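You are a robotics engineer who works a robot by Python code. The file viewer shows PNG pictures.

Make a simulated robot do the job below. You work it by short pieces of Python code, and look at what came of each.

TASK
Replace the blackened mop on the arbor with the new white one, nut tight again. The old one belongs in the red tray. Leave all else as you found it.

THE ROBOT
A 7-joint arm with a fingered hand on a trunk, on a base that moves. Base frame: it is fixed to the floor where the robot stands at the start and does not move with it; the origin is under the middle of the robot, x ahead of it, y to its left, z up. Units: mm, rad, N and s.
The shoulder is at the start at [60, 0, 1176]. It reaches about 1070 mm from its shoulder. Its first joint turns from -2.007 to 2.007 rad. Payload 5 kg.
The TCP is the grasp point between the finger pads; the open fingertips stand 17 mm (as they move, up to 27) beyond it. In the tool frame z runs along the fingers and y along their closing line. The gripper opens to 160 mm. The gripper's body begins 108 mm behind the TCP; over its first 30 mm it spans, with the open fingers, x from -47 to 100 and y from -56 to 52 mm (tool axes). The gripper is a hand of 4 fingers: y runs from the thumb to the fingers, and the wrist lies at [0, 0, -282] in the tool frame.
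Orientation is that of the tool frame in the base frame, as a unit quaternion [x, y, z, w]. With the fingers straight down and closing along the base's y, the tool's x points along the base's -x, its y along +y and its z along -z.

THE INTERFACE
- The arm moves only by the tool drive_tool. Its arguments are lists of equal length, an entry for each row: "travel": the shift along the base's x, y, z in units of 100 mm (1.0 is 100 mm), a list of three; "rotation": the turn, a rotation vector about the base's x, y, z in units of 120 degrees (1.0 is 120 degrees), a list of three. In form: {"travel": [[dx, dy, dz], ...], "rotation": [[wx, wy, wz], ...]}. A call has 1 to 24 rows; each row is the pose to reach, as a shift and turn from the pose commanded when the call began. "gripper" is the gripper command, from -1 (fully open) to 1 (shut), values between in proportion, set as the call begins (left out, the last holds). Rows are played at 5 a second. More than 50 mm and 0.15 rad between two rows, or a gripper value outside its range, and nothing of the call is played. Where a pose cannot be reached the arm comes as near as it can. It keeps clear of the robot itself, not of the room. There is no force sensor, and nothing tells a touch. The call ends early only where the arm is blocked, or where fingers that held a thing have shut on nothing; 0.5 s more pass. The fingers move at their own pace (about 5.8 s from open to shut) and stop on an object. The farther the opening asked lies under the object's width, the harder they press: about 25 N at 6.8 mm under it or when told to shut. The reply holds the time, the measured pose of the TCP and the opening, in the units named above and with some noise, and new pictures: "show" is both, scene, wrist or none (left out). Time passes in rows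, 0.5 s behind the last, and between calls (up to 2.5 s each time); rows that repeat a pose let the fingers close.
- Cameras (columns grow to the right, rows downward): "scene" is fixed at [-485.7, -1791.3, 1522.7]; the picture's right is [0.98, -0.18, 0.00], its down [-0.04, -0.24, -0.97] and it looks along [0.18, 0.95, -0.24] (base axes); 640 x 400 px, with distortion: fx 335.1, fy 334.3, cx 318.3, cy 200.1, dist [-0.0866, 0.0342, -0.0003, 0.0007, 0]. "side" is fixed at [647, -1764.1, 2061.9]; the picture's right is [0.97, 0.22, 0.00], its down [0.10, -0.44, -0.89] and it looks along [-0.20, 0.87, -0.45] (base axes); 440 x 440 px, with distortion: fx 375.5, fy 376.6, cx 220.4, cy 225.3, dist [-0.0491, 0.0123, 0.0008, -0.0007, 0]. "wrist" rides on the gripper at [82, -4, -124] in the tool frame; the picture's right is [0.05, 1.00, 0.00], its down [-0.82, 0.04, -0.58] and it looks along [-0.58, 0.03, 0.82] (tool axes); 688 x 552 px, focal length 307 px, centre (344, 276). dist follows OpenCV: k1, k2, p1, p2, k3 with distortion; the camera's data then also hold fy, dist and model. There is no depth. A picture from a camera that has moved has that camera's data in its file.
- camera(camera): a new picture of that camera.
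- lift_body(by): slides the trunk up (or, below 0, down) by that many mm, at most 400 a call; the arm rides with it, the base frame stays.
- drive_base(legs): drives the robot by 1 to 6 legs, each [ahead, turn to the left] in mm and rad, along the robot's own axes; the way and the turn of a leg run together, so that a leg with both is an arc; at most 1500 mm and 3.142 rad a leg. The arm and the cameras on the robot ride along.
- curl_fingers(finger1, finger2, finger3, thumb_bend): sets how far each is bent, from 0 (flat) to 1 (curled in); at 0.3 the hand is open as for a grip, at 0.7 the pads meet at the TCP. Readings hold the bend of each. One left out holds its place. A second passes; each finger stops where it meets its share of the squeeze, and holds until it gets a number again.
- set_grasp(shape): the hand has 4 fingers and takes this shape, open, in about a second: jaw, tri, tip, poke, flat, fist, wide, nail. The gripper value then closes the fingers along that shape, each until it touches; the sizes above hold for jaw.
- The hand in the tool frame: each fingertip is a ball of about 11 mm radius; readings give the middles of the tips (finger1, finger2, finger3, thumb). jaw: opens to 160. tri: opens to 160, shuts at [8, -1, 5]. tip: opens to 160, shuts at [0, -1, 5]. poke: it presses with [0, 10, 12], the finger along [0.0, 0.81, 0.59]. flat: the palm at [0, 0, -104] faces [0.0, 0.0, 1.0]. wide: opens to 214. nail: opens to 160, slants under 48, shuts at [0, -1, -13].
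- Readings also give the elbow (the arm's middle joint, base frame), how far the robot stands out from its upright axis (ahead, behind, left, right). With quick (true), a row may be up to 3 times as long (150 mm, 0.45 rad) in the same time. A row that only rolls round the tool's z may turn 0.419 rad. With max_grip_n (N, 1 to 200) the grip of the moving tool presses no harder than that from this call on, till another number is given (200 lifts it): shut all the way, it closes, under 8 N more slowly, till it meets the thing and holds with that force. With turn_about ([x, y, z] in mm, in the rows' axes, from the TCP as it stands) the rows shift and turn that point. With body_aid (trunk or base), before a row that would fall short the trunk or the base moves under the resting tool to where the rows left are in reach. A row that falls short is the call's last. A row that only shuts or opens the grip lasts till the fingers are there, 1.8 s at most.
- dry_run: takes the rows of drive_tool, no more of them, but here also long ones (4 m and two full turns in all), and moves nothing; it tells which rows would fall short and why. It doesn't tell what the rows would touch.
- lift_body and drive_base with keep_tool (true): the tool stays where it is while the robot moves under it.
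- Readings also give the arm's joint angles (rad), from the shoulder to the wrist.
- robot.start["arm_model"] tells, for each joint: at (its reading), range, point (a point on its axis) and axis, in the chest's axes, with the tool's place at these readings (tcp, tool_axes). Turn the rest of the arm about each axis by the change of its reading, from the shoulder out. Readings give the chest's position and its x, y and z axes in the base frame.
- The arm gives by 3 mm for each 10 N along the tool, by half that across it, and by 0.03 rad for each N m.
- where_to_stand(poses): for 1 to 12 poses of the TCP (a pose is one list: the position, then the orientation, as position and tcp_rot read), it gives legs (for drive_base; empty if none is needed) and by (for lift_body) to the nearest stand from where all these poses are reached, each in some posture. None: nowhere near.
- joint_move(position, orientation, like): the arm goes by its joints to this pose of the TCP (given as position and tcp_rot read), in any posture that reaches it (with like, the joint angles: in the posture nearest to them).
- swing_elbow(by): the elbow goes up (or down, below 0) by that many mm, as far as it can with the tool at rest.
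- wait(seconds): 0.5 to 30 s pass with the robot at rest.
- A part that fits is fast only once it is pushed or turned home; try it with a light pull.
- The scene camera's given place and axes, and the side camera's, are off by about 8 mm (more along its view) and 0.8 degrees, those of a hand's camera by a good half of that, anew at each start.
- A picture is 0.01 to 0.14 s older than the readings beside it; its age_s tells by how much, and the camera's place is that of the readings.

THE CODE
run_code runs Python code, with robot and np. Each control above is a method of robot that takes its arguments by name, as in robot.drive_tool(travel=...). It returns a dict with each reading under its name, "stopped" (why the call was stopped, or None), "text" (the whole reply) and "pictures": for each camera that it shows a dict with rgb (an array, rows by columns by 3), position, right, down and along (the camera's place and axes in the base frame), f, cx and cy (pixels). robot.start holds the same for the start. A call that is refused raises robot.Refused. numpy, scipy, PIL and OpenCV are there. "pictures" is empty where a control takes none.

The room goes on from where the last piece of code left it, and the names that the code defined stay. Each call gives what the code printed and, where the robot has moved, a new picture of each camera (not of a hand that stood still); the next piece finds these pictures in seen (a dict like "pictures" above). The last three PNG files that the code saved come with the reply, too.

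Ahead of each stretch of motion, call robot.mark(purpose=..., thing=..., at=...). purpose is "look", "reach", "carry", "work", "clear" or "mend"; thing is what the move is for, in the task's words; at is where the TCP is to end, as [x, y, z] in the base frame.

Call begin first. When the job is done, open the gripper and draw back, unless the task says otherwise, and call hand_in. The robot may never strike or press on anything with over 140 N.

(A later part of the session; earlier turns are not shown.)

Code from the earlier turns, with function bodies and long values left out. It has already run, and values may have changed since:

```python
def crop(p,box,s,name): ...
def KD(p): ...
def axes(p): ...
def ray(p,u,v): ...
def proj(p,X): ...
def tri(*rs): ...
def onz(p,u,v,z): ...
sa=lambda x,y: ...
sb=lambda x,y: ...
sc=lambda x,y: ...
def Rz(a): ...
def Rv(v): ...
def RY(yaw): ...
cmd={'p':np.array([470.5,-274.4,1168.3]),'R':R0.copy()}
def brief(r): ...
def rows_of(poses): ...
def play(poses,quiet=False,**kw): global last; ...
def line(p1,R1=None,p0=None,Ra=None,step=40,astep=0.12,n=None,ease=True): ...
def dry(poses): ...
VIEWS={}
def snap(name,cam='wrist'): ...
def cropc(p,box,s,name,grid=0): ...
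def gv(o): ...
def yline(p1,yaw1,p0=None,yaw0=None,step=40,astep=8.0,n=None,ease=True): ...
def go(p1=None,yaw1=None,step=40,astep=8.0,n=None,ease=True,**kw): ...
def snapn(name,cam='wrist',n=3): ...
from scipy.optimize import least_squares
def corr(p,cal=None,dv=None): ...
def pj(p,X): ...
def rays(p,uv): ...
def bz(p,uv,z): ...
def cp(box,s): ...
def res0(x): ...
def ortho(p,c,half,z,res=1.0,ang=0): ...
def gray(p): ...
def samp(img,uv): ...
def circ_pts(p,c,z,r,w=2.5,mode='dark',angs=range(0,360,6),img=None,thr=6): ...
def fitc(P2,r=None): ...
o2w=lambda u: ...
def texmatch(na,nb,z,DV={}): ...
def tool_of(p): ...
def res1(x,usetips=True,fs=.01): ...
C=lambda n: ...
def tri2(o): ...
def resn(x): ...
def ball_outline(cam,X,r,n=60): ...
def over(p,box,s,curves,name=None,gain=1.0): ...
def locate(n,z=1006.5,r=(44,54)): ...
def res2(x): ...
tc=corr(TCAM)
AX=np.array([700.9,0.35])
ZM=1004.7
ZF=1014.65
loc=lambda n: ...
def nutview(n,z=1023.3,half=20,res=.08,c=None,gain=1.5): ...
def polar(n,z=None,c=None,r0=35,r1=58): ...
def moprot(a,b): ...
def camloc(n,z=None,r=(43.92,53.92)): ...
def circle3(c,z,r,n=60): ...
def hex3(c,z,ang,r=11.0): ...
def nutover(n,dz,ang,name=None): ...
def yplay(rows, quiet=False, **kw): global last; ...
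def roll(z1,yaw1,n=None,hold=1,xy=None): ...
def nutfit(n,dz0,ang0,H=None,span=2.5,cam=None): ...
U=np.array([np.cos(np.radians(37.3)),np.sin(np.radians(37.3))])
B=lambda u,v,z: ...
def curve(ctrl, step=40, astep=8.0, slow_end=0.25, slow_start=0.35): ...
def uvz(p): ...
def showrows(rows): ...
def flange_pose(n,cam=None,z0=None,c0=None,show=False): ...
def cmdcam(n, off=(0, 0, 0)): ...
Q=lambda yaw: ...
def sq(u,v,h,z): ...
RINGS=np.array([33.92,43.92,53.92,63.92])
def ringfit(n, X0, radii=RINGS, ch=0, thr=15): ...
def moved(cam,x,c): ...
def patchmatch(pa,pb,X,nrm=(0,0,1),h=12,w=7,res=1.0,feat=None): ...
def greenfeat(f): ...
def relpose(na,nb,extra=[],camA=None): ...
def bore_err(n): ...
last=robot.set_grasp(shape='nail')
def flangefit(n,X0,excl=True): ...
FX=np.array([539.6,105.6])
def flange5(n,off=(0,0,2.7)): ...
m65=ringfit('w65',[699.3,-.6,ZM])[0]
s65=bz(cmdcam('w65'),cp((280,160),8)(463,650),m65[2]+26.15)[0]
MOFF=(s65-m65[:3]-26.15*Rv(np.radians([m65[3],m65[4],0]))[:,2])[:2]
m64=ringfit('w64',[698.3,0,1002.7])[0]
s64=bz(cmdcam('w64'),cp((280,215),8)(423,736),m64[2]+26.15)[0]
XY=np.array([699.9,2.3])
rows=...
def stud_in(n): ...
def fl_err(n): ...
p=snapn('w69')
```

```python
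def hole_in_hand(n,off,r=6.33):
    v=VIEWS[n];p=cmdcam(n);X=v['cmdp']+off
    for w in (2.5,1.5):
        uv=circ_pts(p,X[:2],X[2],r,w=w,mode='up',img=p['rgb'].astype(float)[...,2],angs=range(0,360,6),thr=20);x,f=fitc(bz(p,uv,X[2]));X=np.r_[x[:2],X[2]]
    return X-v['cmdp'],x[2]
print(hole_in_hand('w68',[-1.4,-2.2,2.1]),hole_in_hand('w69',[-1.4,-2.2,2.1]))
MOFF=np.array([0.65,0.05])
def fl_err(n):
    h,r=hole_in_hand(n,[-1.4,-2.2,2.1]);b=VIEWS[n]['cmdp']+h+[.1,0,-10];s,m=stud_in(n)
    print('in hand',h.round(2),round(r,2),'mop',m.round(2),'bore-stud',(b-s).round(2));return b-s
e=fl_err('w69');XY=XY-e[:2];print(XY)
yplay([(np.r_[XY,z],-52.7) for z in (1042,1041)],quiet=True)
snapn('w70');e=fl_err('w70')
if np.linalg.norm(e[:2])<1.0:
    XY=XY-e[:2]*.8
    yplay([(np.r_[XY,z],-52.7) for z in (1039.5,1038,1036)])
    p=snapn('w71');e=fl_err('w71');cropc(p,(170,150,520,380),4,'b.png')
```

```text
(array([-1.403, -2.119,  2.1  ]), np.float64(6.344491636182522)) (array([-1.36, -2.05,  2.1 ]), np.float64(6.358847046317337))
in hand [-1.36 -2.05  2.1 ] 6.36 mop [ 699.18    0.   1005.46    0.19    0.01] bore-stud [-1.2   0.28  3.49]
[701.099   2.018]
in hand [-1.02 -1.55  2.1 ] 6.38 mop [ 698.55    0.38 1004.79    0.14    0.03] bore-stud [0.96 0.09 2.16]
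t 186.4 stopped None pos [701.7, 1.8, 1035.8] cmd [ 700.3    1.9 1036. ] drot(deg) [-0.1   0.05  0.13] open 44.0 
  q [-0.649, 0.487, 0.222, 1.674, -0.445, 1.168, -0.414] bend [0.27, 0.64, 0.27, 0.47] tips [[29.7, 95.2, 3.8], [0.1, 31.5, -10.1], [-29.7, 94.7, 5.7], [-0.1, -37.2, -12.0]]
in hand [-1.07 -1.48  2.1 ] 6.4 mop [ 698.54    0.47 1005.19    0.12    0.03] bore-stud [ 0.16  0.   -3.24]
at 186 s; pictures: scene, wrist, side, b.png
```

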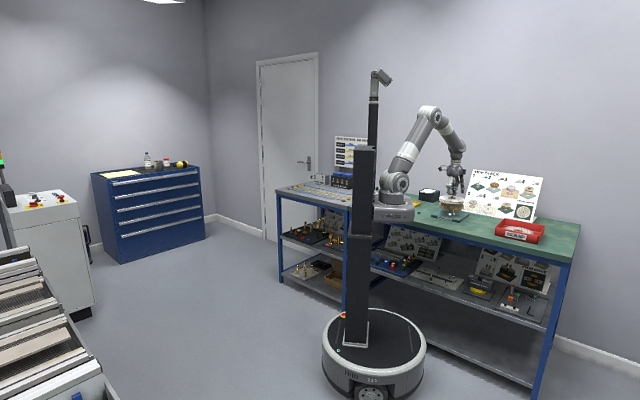

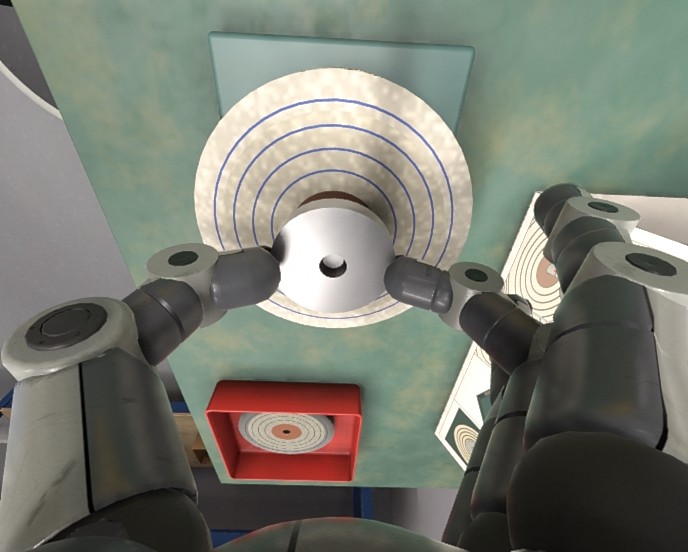

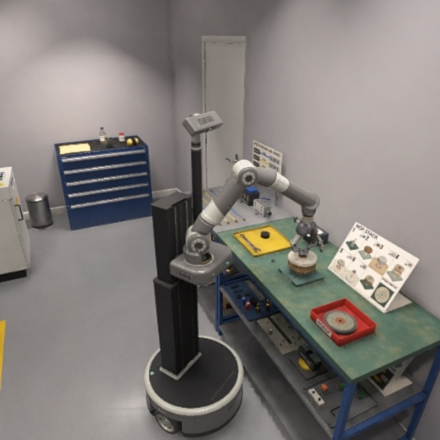

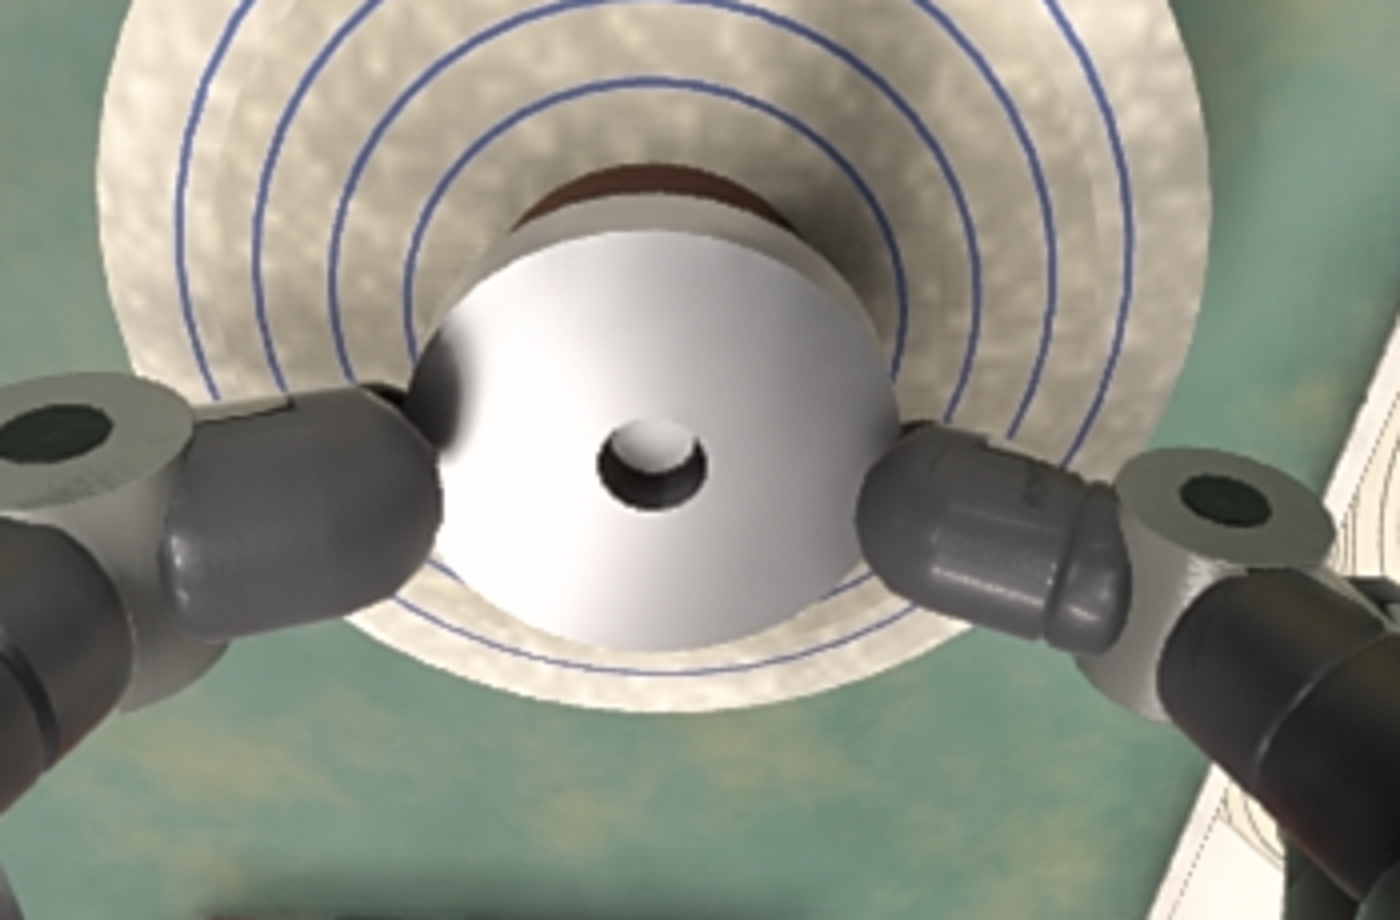

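```python
yplay([(np.r_[XY,z],-52.7) for z in (1033,1028,1022,1017,1014,1011.5)])
p=snapn('w72');print(stud_in('w72'));cropc(p,(170,150,520,380),3,'a.png')
robot.mark(purpose='clear',thing='flange washer',at=[700.3,1.9,1055])
yplay([(np.r_[XY,z],-52.7) for z in (1013.5,1017,1024,1036,1048,1055)],gripper=gv(60))
p=snapn('w73');print(stud_in('w73'));cropc(p,(250,150,430,290),6,'b.png')
```

```text
t 187.8 stopped None pos [700.0, 2.0, 1012.8] cmd [ 700.3    1.9 1011.5] drot(deg) [0.   0.   0.13] open 43.9 
  q [-0.653, 0.517, 0.22, 1.695, -0.436, 1.107, -0.386] bend [0.27, 0.64, 0.27, 0.47] tips [[29.7, 95.2, 3.8], [0.1, 31.5, -10.1], [-29.7, 94.7, 5.7], [-0.1, -37.2, -12.0]]
(array([ 699.677,    0.005, 1029.84 ]), array([ 698.981,   -0.007, 1003.69 ,    0.083,    0.101]))
t 189.5 stopped None pos [699.1, 1.5, 1054.2] cmd [ 700.3    1.9 1055. ] drot(deg) [-0.15 -0.05  0.13] open 60.4 
  q [-0.648, 0.463, 0.227, 1.66, -0.454, 1.215, -0.435] bend [0.01, 0.56, 0.01, 0.42] tips [[30.5, 125.8, -15.2], [-0.6, 41.0, -2.3], [-30.4, 124.5, -15.1], [0.3, -42.6, -4.7]]
(array([ 700.173,    0.711, 1030.854]), array([ 699.49 ,    0.703, 1004.704,    0.092,    0.072]))
at 189 s; pictures: scene, wrist, side, a.png, b.png
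```

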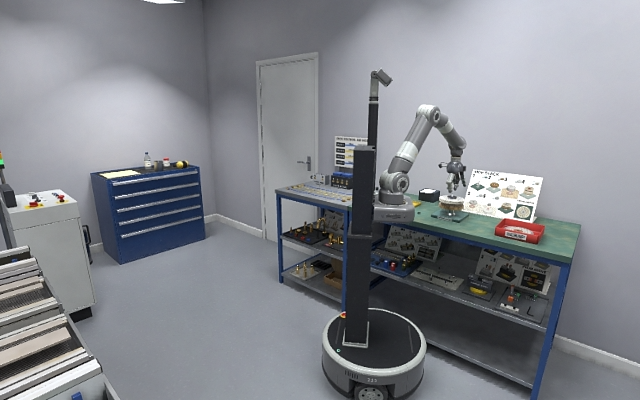

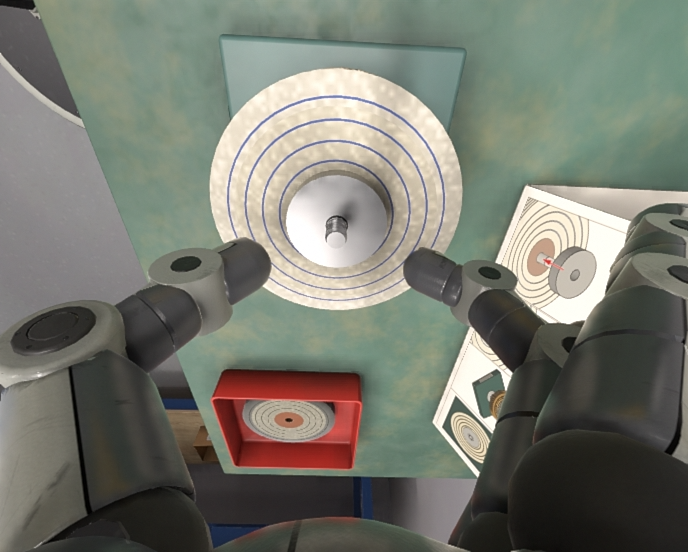

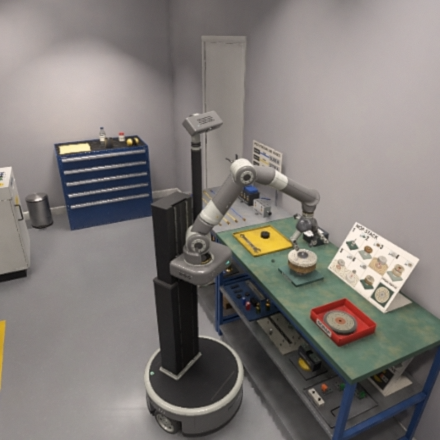

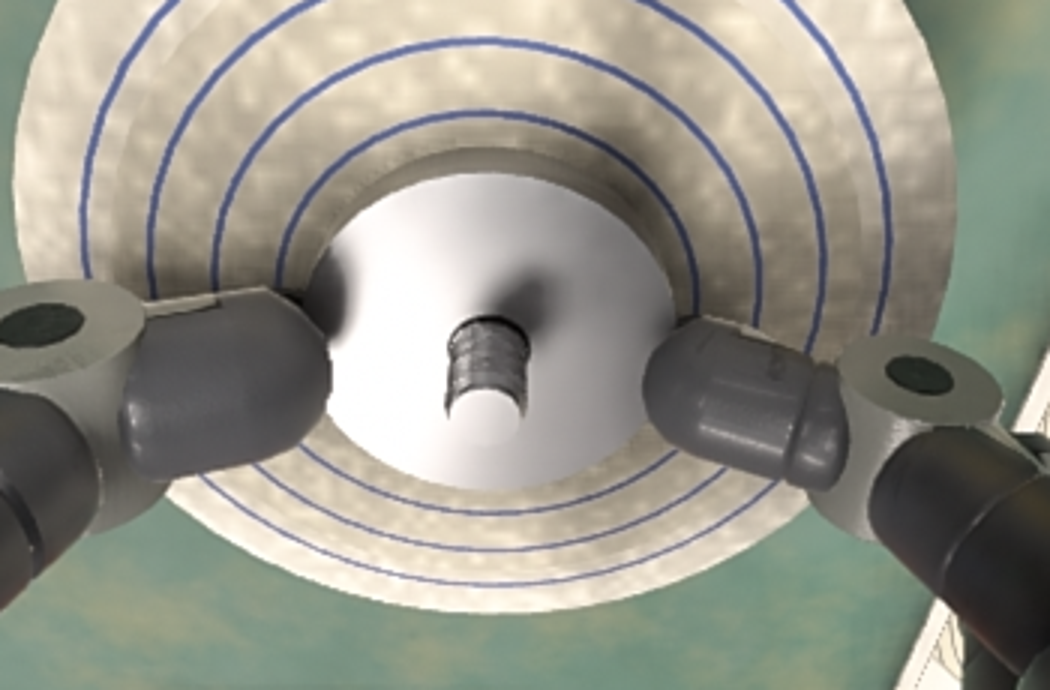

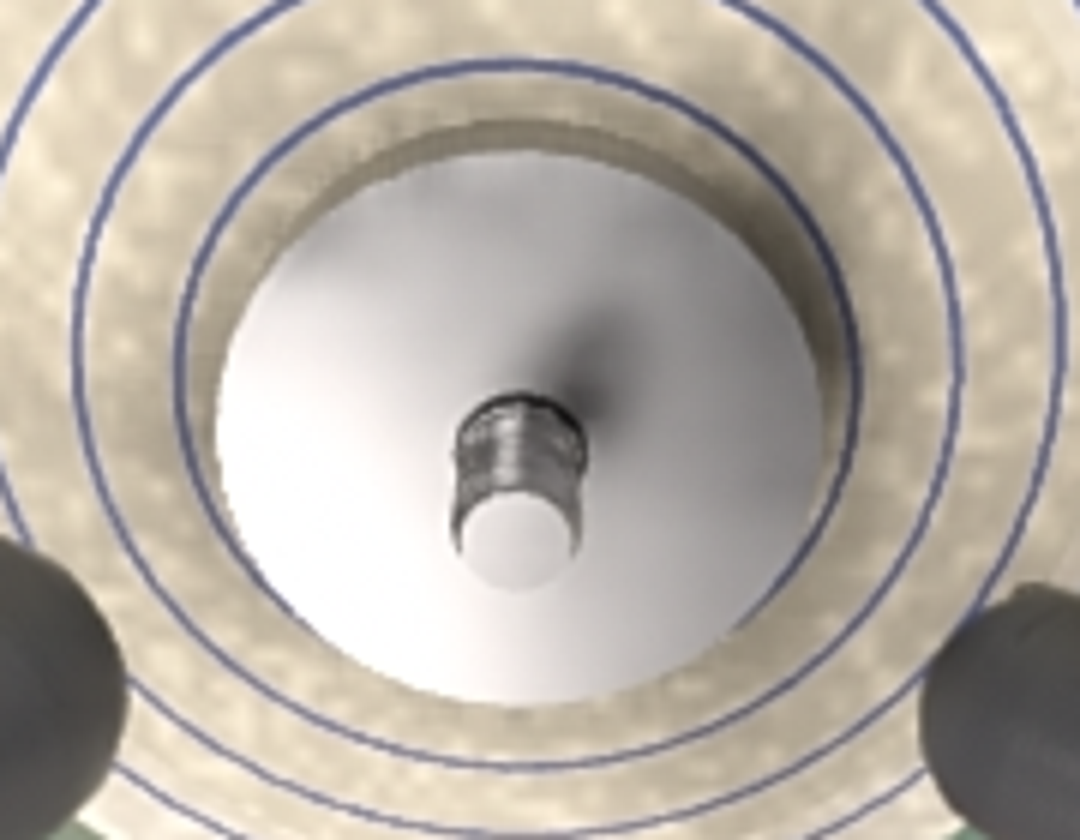

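```python
m73=ringfit('w73',[699.5,.7,ZM],RINGS[1:])[0];s73=bz(cmdcam('w73'),cp((250,150),6)(516,541),m73[2]+26.15)[0]
print((s73-m73[:3]-26.15*Rv(np.radians([m73[3],m73[4],0]))[:,2])[:2])
robot.mark(purpose='reach',thing='nut',at=[539.3,105.3,886.5])
NX=np.array([539.0,105.0])
rows=curve([(np.r_[NX,1058],-52.7),(np.r_[NX,1000],-52.7),(np.r_[NX,905],-52.7)],step=42,slow_end=.3);showrows(rows)
yplay(rows,gripper=gv(32))
p=snapn('w74');cropc(p,(260,190,430,330),6,'b.png')
```

```text
[ 0.57  -0.016]
10 [(-4, 15, 1055, -53), (-14, 42, 1055, -53), (-29, 81, 1054, -53), (-43, 119, 1052, -53), (-57, 158, 1046, -53), (-65, 181, 1020, -53), (-65, 181, 979, -53), (-65, 181, 942, -53), (-65, 181, 917, -53), (-65, 181, 905, -53)]
t 192.0 stopped None pos [539.4, 105.5, 904.3] cmd [539. 105. 905.] drot(deg) [-0.21  0.1   0.13] open 31.3 
  q [-0.935, 0.564, 0.269, 1.983, -0.436, 0.731, 0.166] bend [0.01, 0.67, 0.05, 0.52] tips [[30.0, 124.2, -13.7], [-0.5, 26.3, -11.8], [-30.0, 119.7, -9.2], [0.0, -29.2, -13.6]]
at 192 s; pictures: scene, wrist, side, b.png
```

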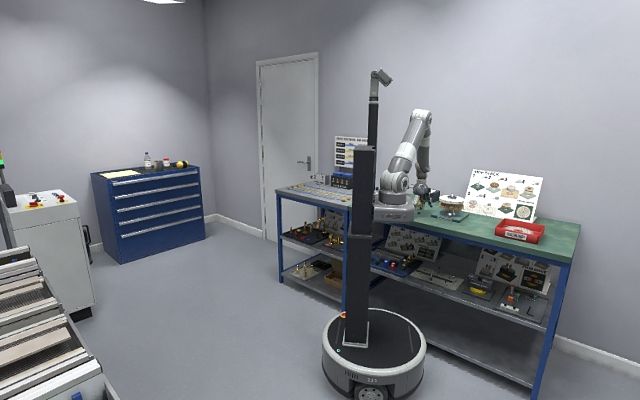

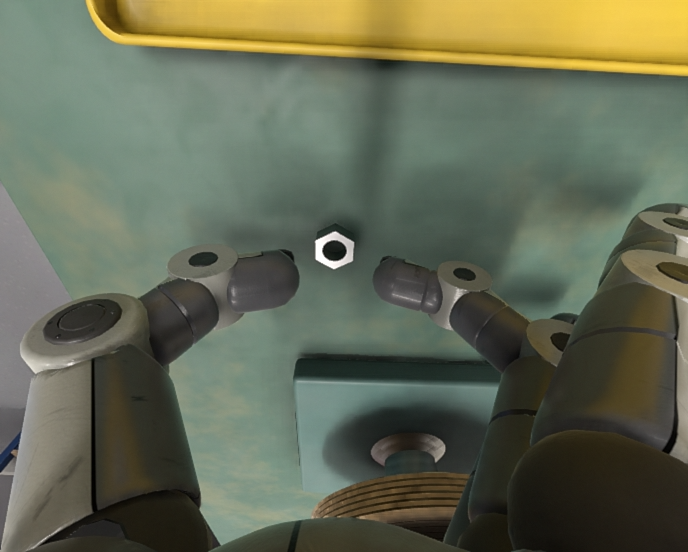

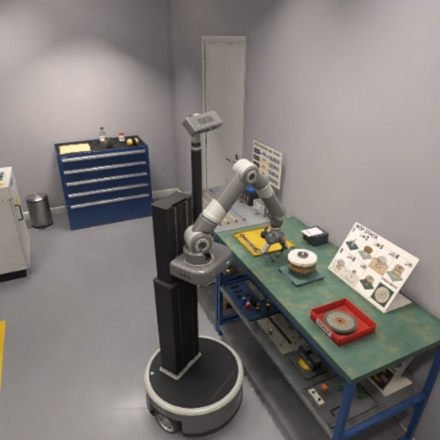

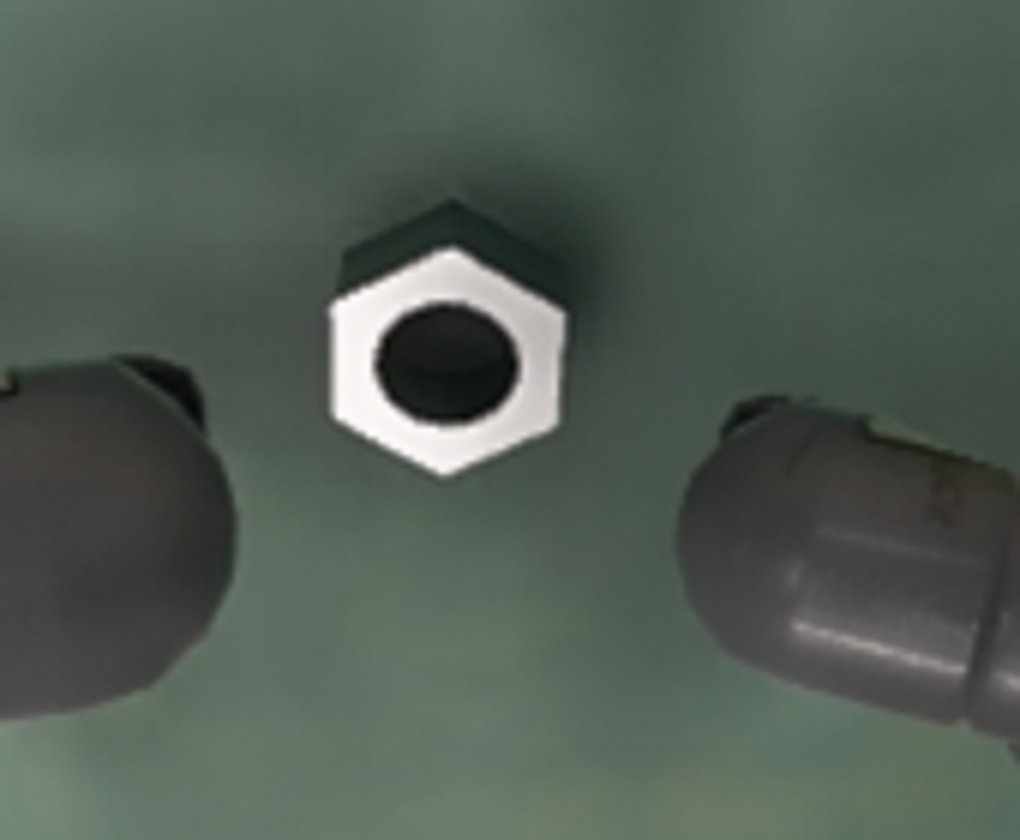

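```python
c74=cp((260,190),6);hv=[c74(452,245),c74(567,313),c74(560,424),c74(443,478),c74(331,416),c74(331,304)]
Qn=bz(cmdcam('w74'),hv,890.9);c=Qn.mean(0);print(c,np.linalg.norm(Qn-c,axis=1).mean(),np.degrees(np.arctan2(*(Qn-c)[:,1::-1].T))%60)
NX=c[:2]+0.3*U
yplay([(np.r_[NX,z],-52.7) for z in (898,891,887.5,886.0)],gripper=gv(26),quiet=True)
yplay([(np.r_[NX,886.0],-52.7)]*3,gripper=1.0,max_grip_n=6)
p=snapn('w75');cropc(p,(260,200,430,340),6,'a.png')
robot.mark(purpose='carry',thing='nut',at=[699.8,0.3,1026])
yplay([(np.r_[NX,z],-52.7) for z in (889,895,903,911)])
p=snapn('w76');cropc(p,(260,200,430,340),6,'b.png')
```

```text
[538.858 102.773 890.9  ] 11.345245032037534 [6.862 6.621 8.68  6.847 6.179 8.036]
t 195.1 stopped None pos [540.8, 103.5, 887.9] cmd [539.1 103.  886. ] drot(deg) [ 0.15 -0.2   0.13] open 9.8 
  q [-0.944, 0.593, 0.255, 1.991, -0.44, 0.677, 0.194] bend [0.16, 0.73, 0.18, 0.57] tips [[30.2, 107.4, -1.8], [0.7, 14.0, -11.1], [-30.3, 105.0, -1.6], [0.2, -19.2, -12.3]]
t 196.3 stopped None pos [539.2, 102.7, 912.3] cmd [539.1 103.  911. ] drot(deg) [-0.05 -0.1   0.13] open 9.8 
  q [-0.929, 0.546, 0.274, 1.988, -0.435, 0.742, 0.155] bend [0.19, 0.73, 0.27, 0.57] tips [[30.0, 101.7, 1.9], [0.7, 14.0, -11.1], [-30.0, 94.2, 4.2], [0.2, -19.2, -12.3]]
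at 196 s; pictures: scene, wrist, side, a.png, b.png
```

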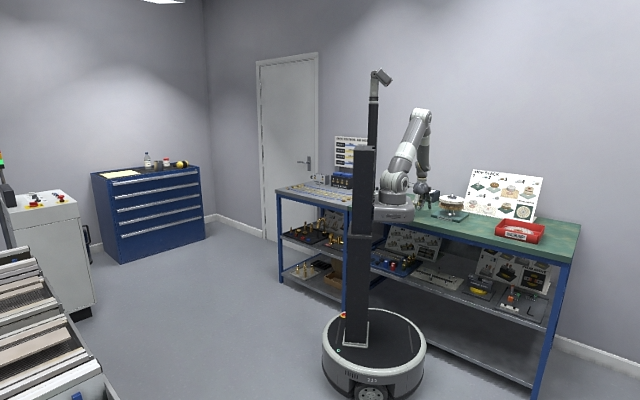

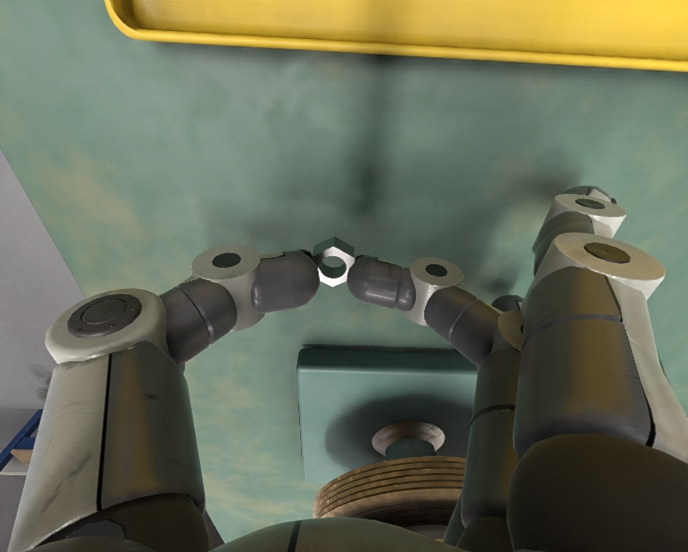

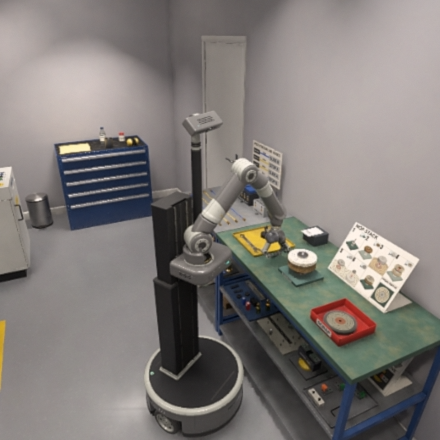

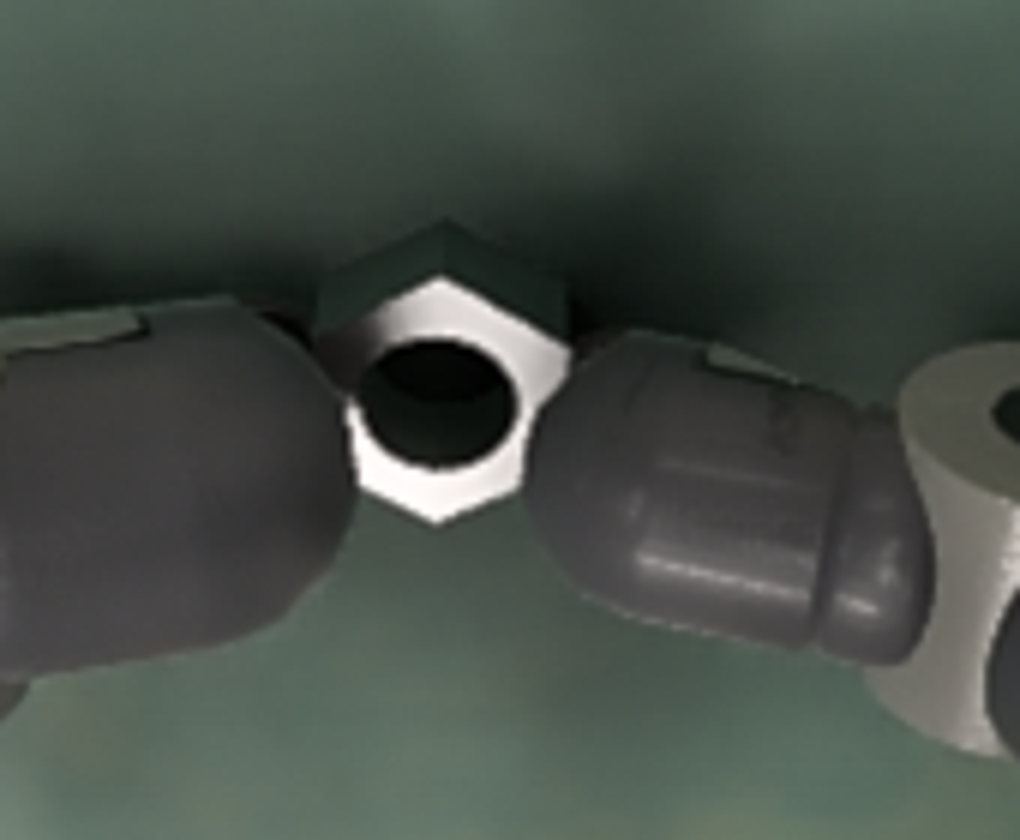

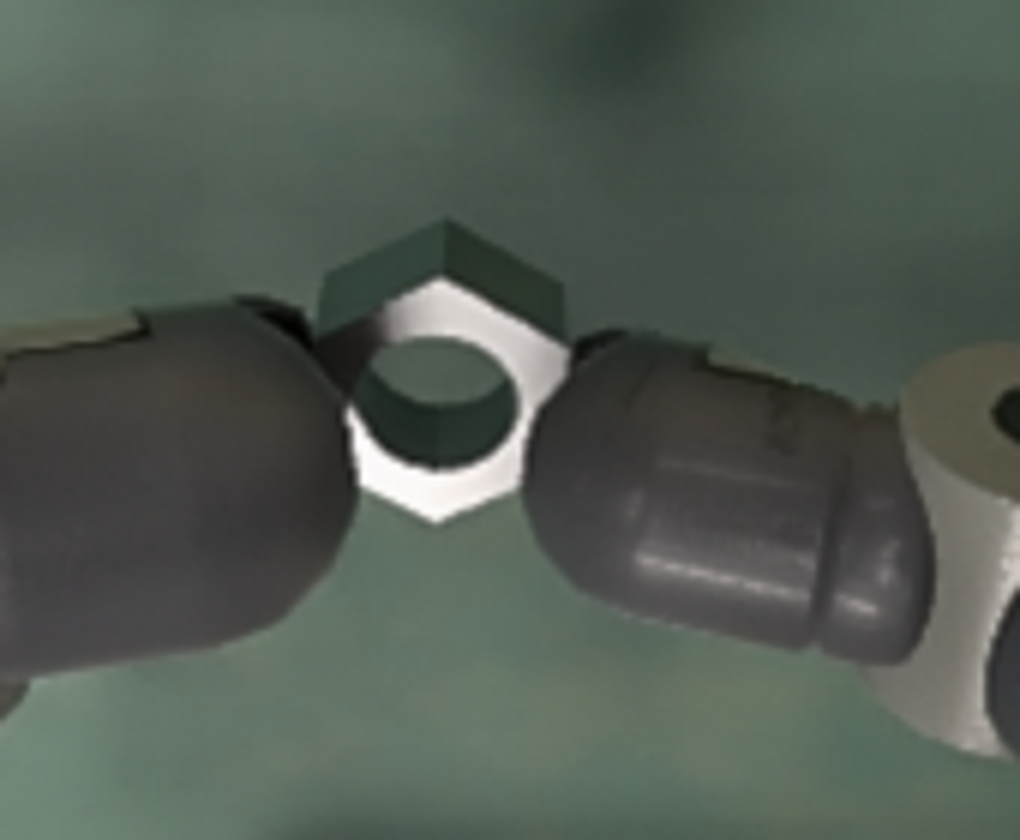

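```python
c76=cp((260,200),6)
obs=[((11.1,0,0),c76(441,275)),((-11.1,0,0),c76(437,525)),((5.55,9.6,0),c76(572,351)),((11.1,0,10),c76(446,218)),((5.55,-9.6,10),c76(323,274)),((5.55,9.6,10),c76(563,288)),((0,0,0),c76(437,404)),((5.55,-9.6,0),c76(313,341))]
s=least_squares(lambda x:np.r_[np.concatenate([pj(tc,x[:3]+Rv(np.radians(x[3:]))@np.array(X))[0]-u for X,u in obs])/.3,x[3:]/3,(x[2]+3.4)/1],np.r_[0,-1,-3,0,0,0]);print(s.x,s.fun.round(1))
NH=s.x.copy()
YAW0=76.
SX=np.array([699.7,0.3]);off=(RY(YAW0)@NH[:3])[:2];XY=SX-off
rows=curve([(np.r_[NX,1000],-30),(np.r_[NX,1068],5),(B(-15,45,1072),60),(np.r_[XY,1062],YAW0),(np.r_[XY,1043],YAW0)],step=35,astep=8.3,slow_end=.25);showrows(rows)
dry([(p,RY(y)) for p,y in rows])
yplay(rows,gripper=1.0,max_grip_n=8)
p=snapn('w77');cropc(p,(260,190,430,330),6,'b.png');print(last["joints allow a turn about the tool's z of"])
MOFF=np.array([0.62,0.0])
def nut_err(n):
    R=VIEWS[n]['cmdR'];h,r=hole_in_hand(n,R@NH[:3]);b=VIEWS[n]['cmdp']+h+R@Rv(np.radians(NH[3:]))@[0,0,10];s,m=stud_in(n)
    print('in hand',(R.T@h).round(2),round(r,2),'mop',m.round(2),'bore-stud',(b-s).round(2));return b-s
print(VIEWS['w76']['cmdR'].T@hole_in_hand('w76',VIEWS['w76']['cmdR']@NH[:3])[0])
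e=nut_err('w77')
```

```text
[-0.102 -1.669 -3.794  0.165 -1.893  0.18 ] [ 1.1  1.5 -1.1 -0.1 -1.8 -1.3  0.1 -0.2  0.   1.2  1.  -1.2  1.   1.4 -0.3 -1.4  0.1 -0.6  0.1 -0.4]
19 [(-67, 180, 922, -50), (-67, 180, 942, -44), (-67, 180, 970, -37), (-67, 180, 994, -29), (-67, 180, 1016, -21), (-67, 180, 1033, -13), (-65, 177, 1047, -5), (-62, 169, 1056, 3), (-58, 157, 1062, 11), (-52, 143, 1067, 19), (-46, 126, 1069, 27), (-39, 107, 1070, 35), (-31, 88, 1071, 42), (-24, 68, 1071, 50), (-17, 49, 1070, 58), (-10, 28, 1068, 66), (-5, 12, 1063, 72), (-2, 3, 1051, 76), (-2, 2, 1043, 76)]
every row is in reach
fingertips at the last pose, as now bent (base frame): [[592.0, -4.0, 1041.0], [684.0, 4.0, 1054.0], [613.0, 53.0, 1039.0], [718.0, -4.0, 1056.0]]
t 200.5 stopped None pos [698.7, 1.0, 1043.0] cmd [ 698.1    0.6 1043. ] drot(deg) [-0.18 -0.14  0.03] open 9.8 
  q [-0.346, 0.541, 0.632, 1.677, -0.7, 1.223, -2.499] bend [0.19, 0.73, 0.27, 0.57] tips [[30.0, 101.7, 1.9], [0.7, 14.0, -11.1], [-30.0, 94.2, 4.2], [0.2, -19.2, -12.3]]
[6.283, -0.698]
[ 0.034 -1.672 -3.794]
in hand [-0.04 -1.77 -3.79] 6.32 mop [ 698.22   -0.23 1005.29    0.02    0.13] bore-stud [0.99 0.76 5.36]
at 200 s; pictures: scene, wrist, side, b.png
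```

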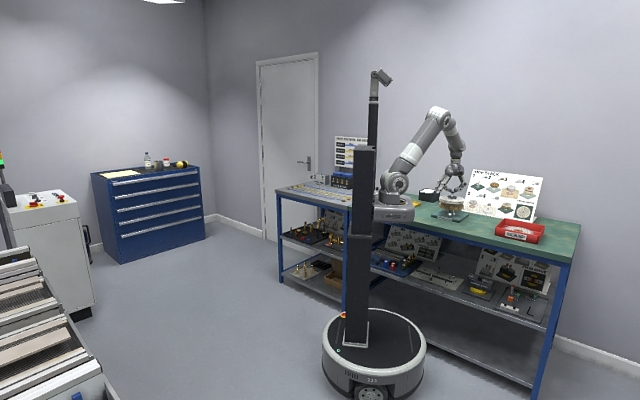

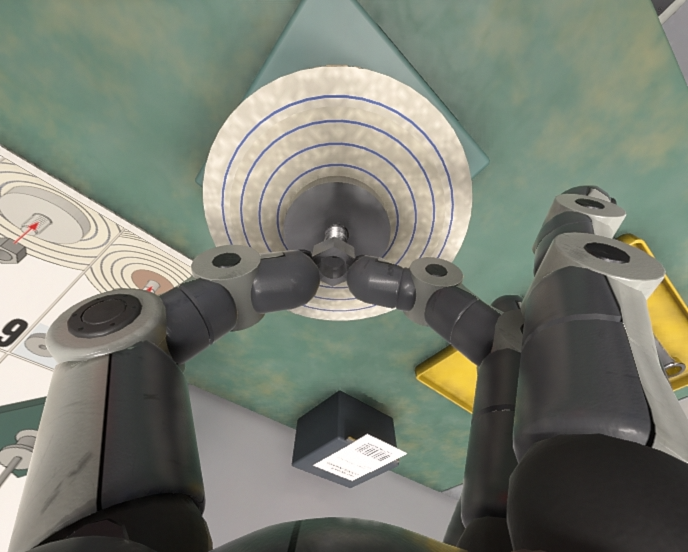

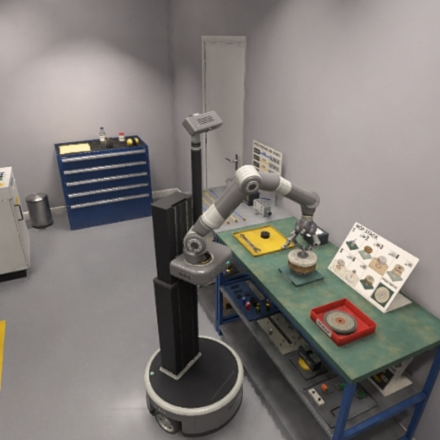

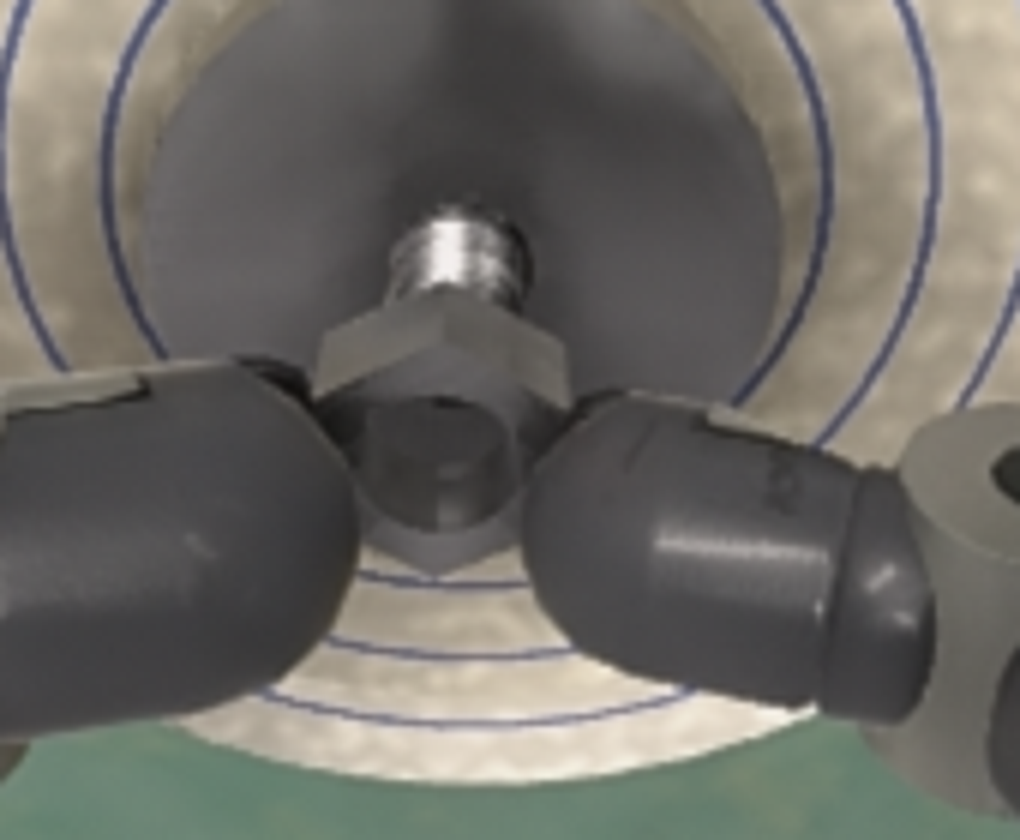

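```python
NH[4]=-0.8
def nut_err(n):
    R=VIEWS[n]['cmdR'];h,r=hole_in_hand(n,R@NH[:3])
    if abs(r-6.33)>.25: print('hole fit off',r);h=R@NH[:3]
    b=VIEWS[n]['cmdp']+h+R@Rv(np.radians(NH[3:]))@[0,0,10];s,m=stud_in(n)
    print('in hand',(R.T@h).round(2),round(r,2),'mop',m.round(2),'bore-stud',(b-s).round(2));return b-s
e=nut_err('w77');XY=XY-e[:2]*.75
yplay([(np.r_[XY,z],YAW0) for z in (1041,1039.7)],quiet=True)
snapn('w78');e=nut_err('w78')
if np.linalg.norm(e[:2])<1.0:
    XY=XY-e[:2]*.8
    yplay([(np.r_[XY,z],YAW0) for z in (1038.2,1036.5,1034.5)])
    p=snapn('w79');e=nut_err('w79');cropc(p,(260,190,430,330),6,'b.png')
```

```text
in hand [-0.04 -1.77 -3.79] 6.32 mop [ 698.22   -0.23 1005.29    0.02    0.13] bore-stud [0.94 0.58 5.36]
in hand [-0.03 -1.74 -3.79] 6.28 mop [ 698.3    -0.31 1004.43    0.02    0.03] bore-stud [0.17 0.23 2.92]
t 202.4 stopped None pos [697.9, 0.8, 1034.3] cmd [ 697.2   -0.  1034.5] drot(deg) [-0.18 -0.14 -0.06] open 9.8 
  q [-0.347, 0.546, 0.63, 1.691, -0.7, 1.203, -2.484] bend [0.19, 0.73, 0.27, 0.57] tips [[30.0, 101.7, 1.9], [0.7, 14.0, -11.1], [-30.0, 94.2, 4.2], [-0.3, -19.8, -14.1]]
in hand [-0.02 -1.69 -3.79] 6.29 mop [ 698.73   -0.47 1004.86    0.07    0.01] bore-stud [-0.44  0.22 -2.72]
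at 202 s; pictures: scene, wrist, side, b.png
```

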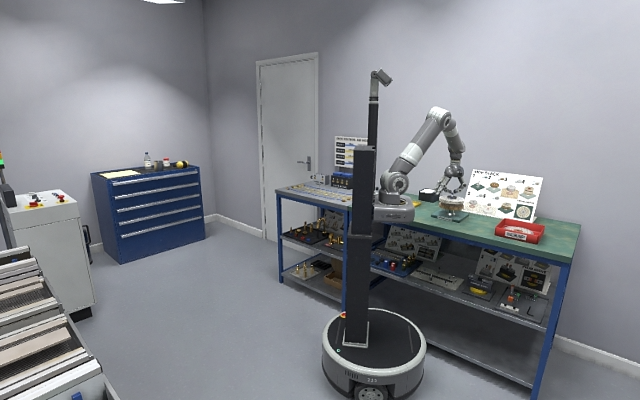

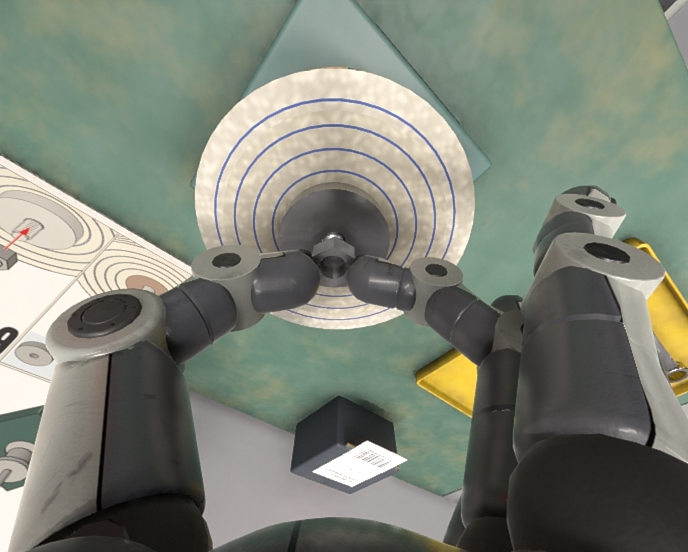

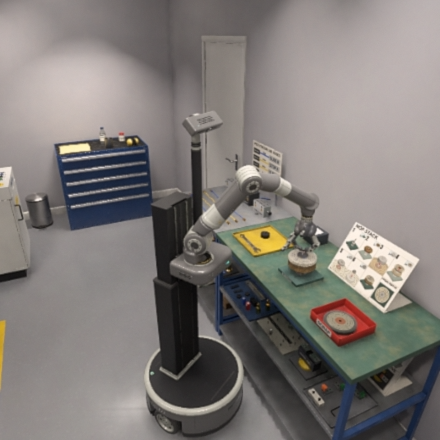

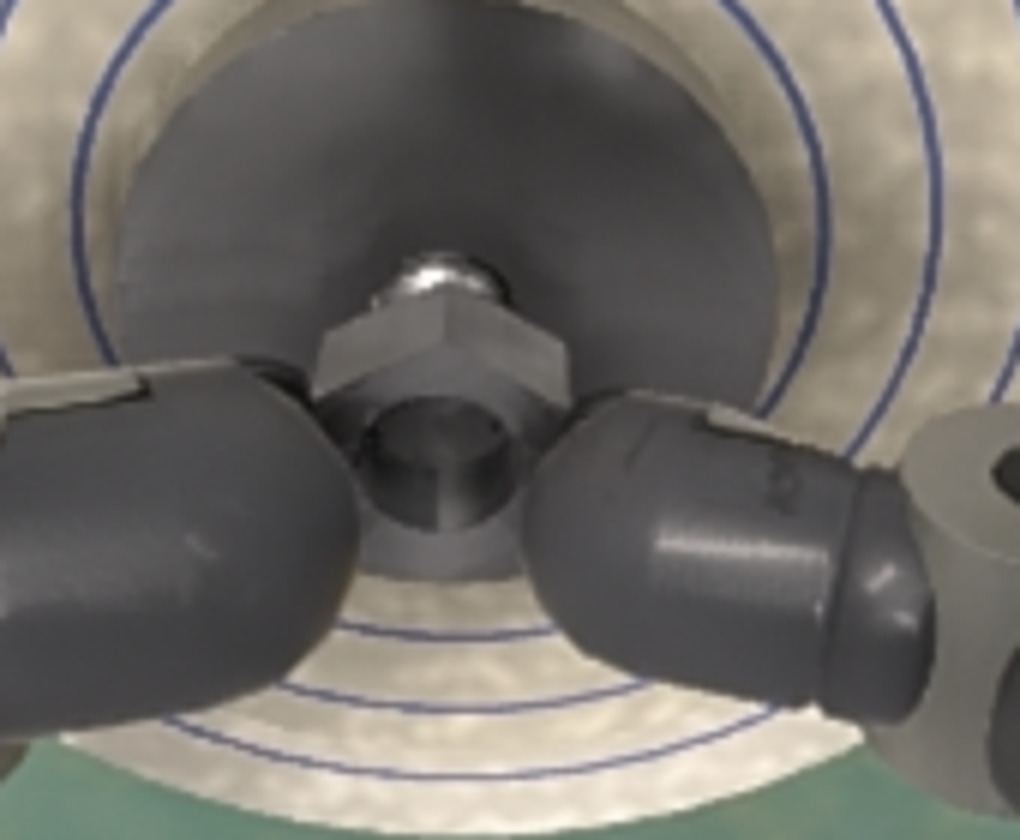

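```python
XY=XY+[.2,-.1]
yplay([(np.r_[XY,z],YAW0) for z in (1032,1029,1027,1025.3)],gripper=1.0,max_grip_n=10)
p=snapn('w80');e=nut_err('w80');cropc(p,(260,190,430,330),6,'b.png');print('dz',e[2]+16.2)
def camloc2(n):
    p=cmdcam(n);m=ringfit(n,[698.6,0,ZM],RINGS[1:])[0];Rn=Rv(np.radians([m[3],m[4],0])).T
    q=dict(p);q.update(position=np.r_[AX-MOFF,ZM]+Rn@(p['position']-m[:3]),right=Rn@p['right'],down=Rn@p['down'],along=Rn@p['along']);return q,m
def nutcheck(n,dz0,ang0,name=None,span=2.5):
    c,m=camloc2(n);f=nutfit(n,dz0,ang0,cam=c,span=span,H=9.9);dz,ang=f[0][:2];print(n,'nut dz,ang',dz,ang,'rel hand',round((ang-np.degrees(np.arctan2(-VIEWS[n]['cmdR'][1,0],-VIEWS[n]['cmdR'][0,0]))+30)%60-30,1),f[1],'mop',m.round(2))
    u=pj(c,[*AX,1024.5+dz])[0].round().astype(int)
    return over(VIEWS[n],(u[0]-40,u[1]-40,u[0]+40,u[1]+40),8,[pj(c,hex3(AX,1024.55+dz,ang)),pj(c,hex3(AX,ZF+dz,ang)),pj(c,circle3(AX,1030.9,5.2,30))],name,1.3)
nutcheck('w80',e[2]+16.2,YAW0,'a.png');
```

```text
t 203.4 stopped None pos [697.5, 1.0, 1025.1] cmd [ 697.4   -0.1 1025.3] drot(deg) [-0.02 -0.16 -0.06] open 9.1 
  q [-0.349, 0.56, 0.625, 1.698, -0.702, 1.182, -2.471] bend [0.19, 0.73, 0.27, 0.58] tips [[30.0, 101.7, 1.9], [0.7, 14.0, -11.1], [-30.0, 94.2, 4.2], [-0.9, -19.8, -13.1]]
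hole fit off 5.844889495140189
in hand [-0.1  -1.67 -3.79] 5.84 mop [ 698.4    -0.8  1004.6     0.05    0.04] bore-stud [  0.07   0.53 -11.65]
dz 4.54896646487175
w80 nut dz,ang 4.73 75.66 rel hand -0.3 26.1 mop [ 698.4    -0.8  1004.6     0.05    0.04]
at 203 s; pictures: scene, wrist, side, b.png, a.png
```

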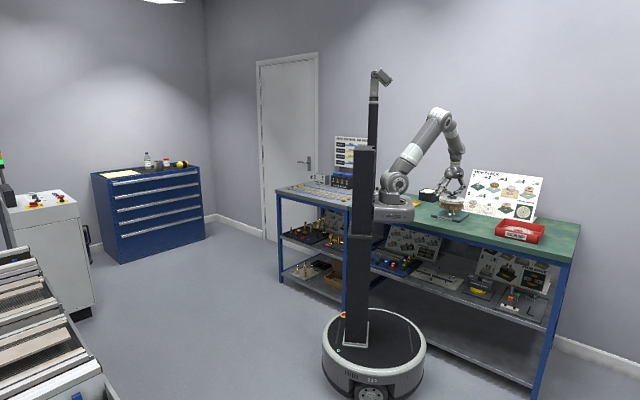

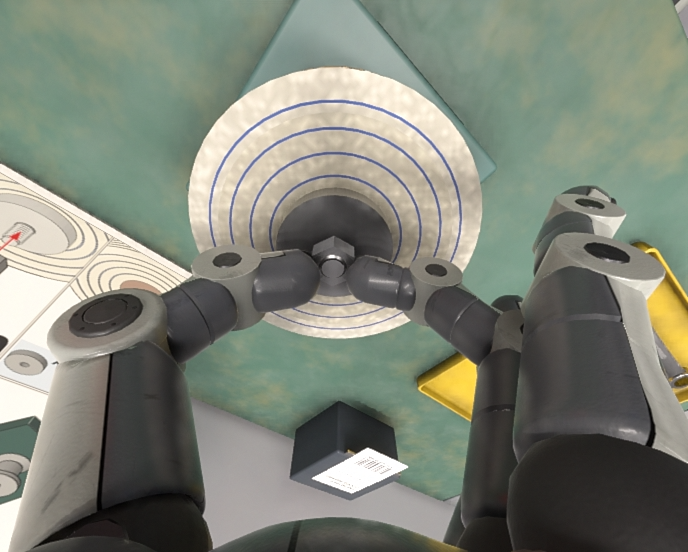

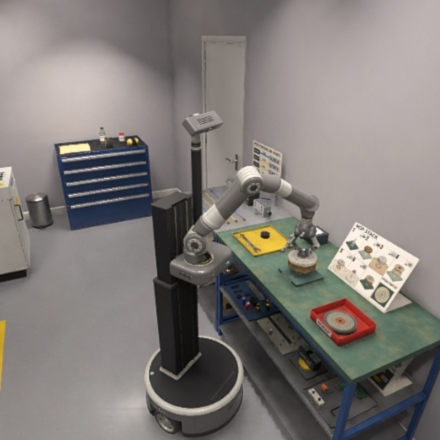

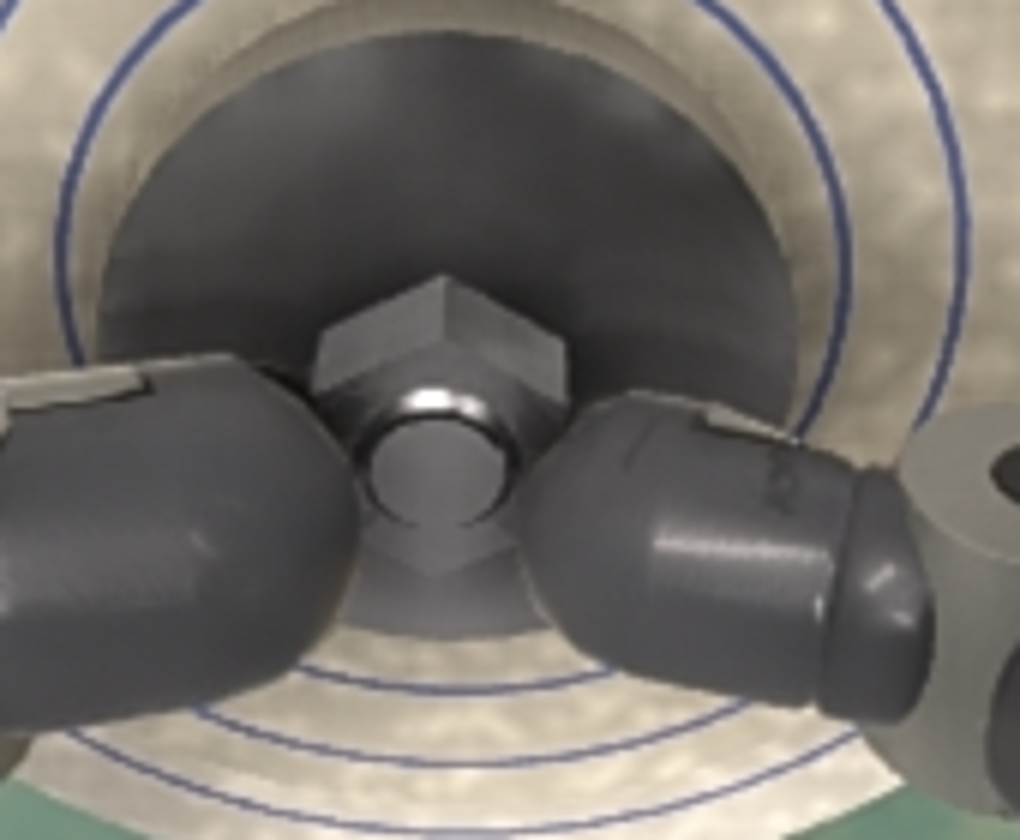

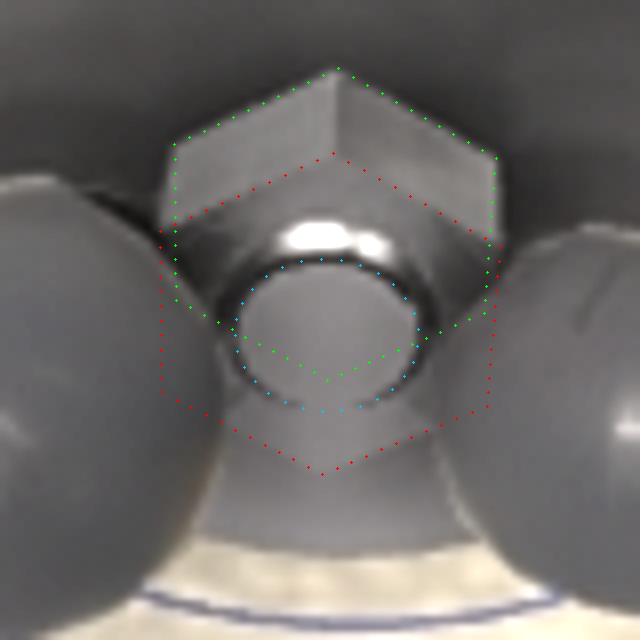

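```python
SX=np.array([699.25,-0.1])
def screw(z1,yaw1,offt,n=None,hold=0,pre=0):
    p0=cmd['p'].copy();y0=cmd['yaw'];c0=p0[:2]+(RY(y0)@offt)[:2]
    if n is None: n=int(np.ceil(abs(yaw1-y0)/23))+1
    w=np.ones(n);w[0]=w[-1]=.5;s=np.cumsum(w)/w.sum();p0[2]-=pre
    return [(p0,y0)]*hold+[(np.r_[c0+(SX-c0)*min(1,3*t)-(RY(y0+(yaw1-y0)*t)@offt)[:2],p0[2]+(z1-p0[2])*t],y0+(yaw1-y0)*t) for t in s]
OT=np.array([0,-1.7,0])
robot.mark(purpose='work',thing='nut',at=[699.3,0,1021])
try:
    yplay(screw(1022.8,YAW0-360,OT,hold=1,pre=1.0))
    p=snapn('w81');nutcheck('w81',3,YAW0,'a.png');print(last["joints allow a turn about the tool's z of"])
except robot.Refused as ex: print(ex)
```

```text
t 207.6 stopped None pos [698.0, 0.9, 1024.4] cmd [ 697.6    0.3 1022.8] drot(deg) [ 0.23 -0.11 -0.22] open 9.2 
  q [-1.511, 0.695, -0.965, 1.698, 0.281, 1.286, 3.018] bend [0.19, 0.73, 0.27, 0.58] tips [[30.0, 101.7, 1.9], [0.7, 14.0, -11.1], [-30.0, 94.2, 4.2], [-0.9, -19.8, -13.1]]
w81 nut dz,ang 2.98 76.38 rel hand 0.4 24.4 mop [ 698.42   -0.43 1004.     -0.31   -0.02]
[1.222, -6.283]
at 208 s; pictures: scene, wrist, side, a.png
```

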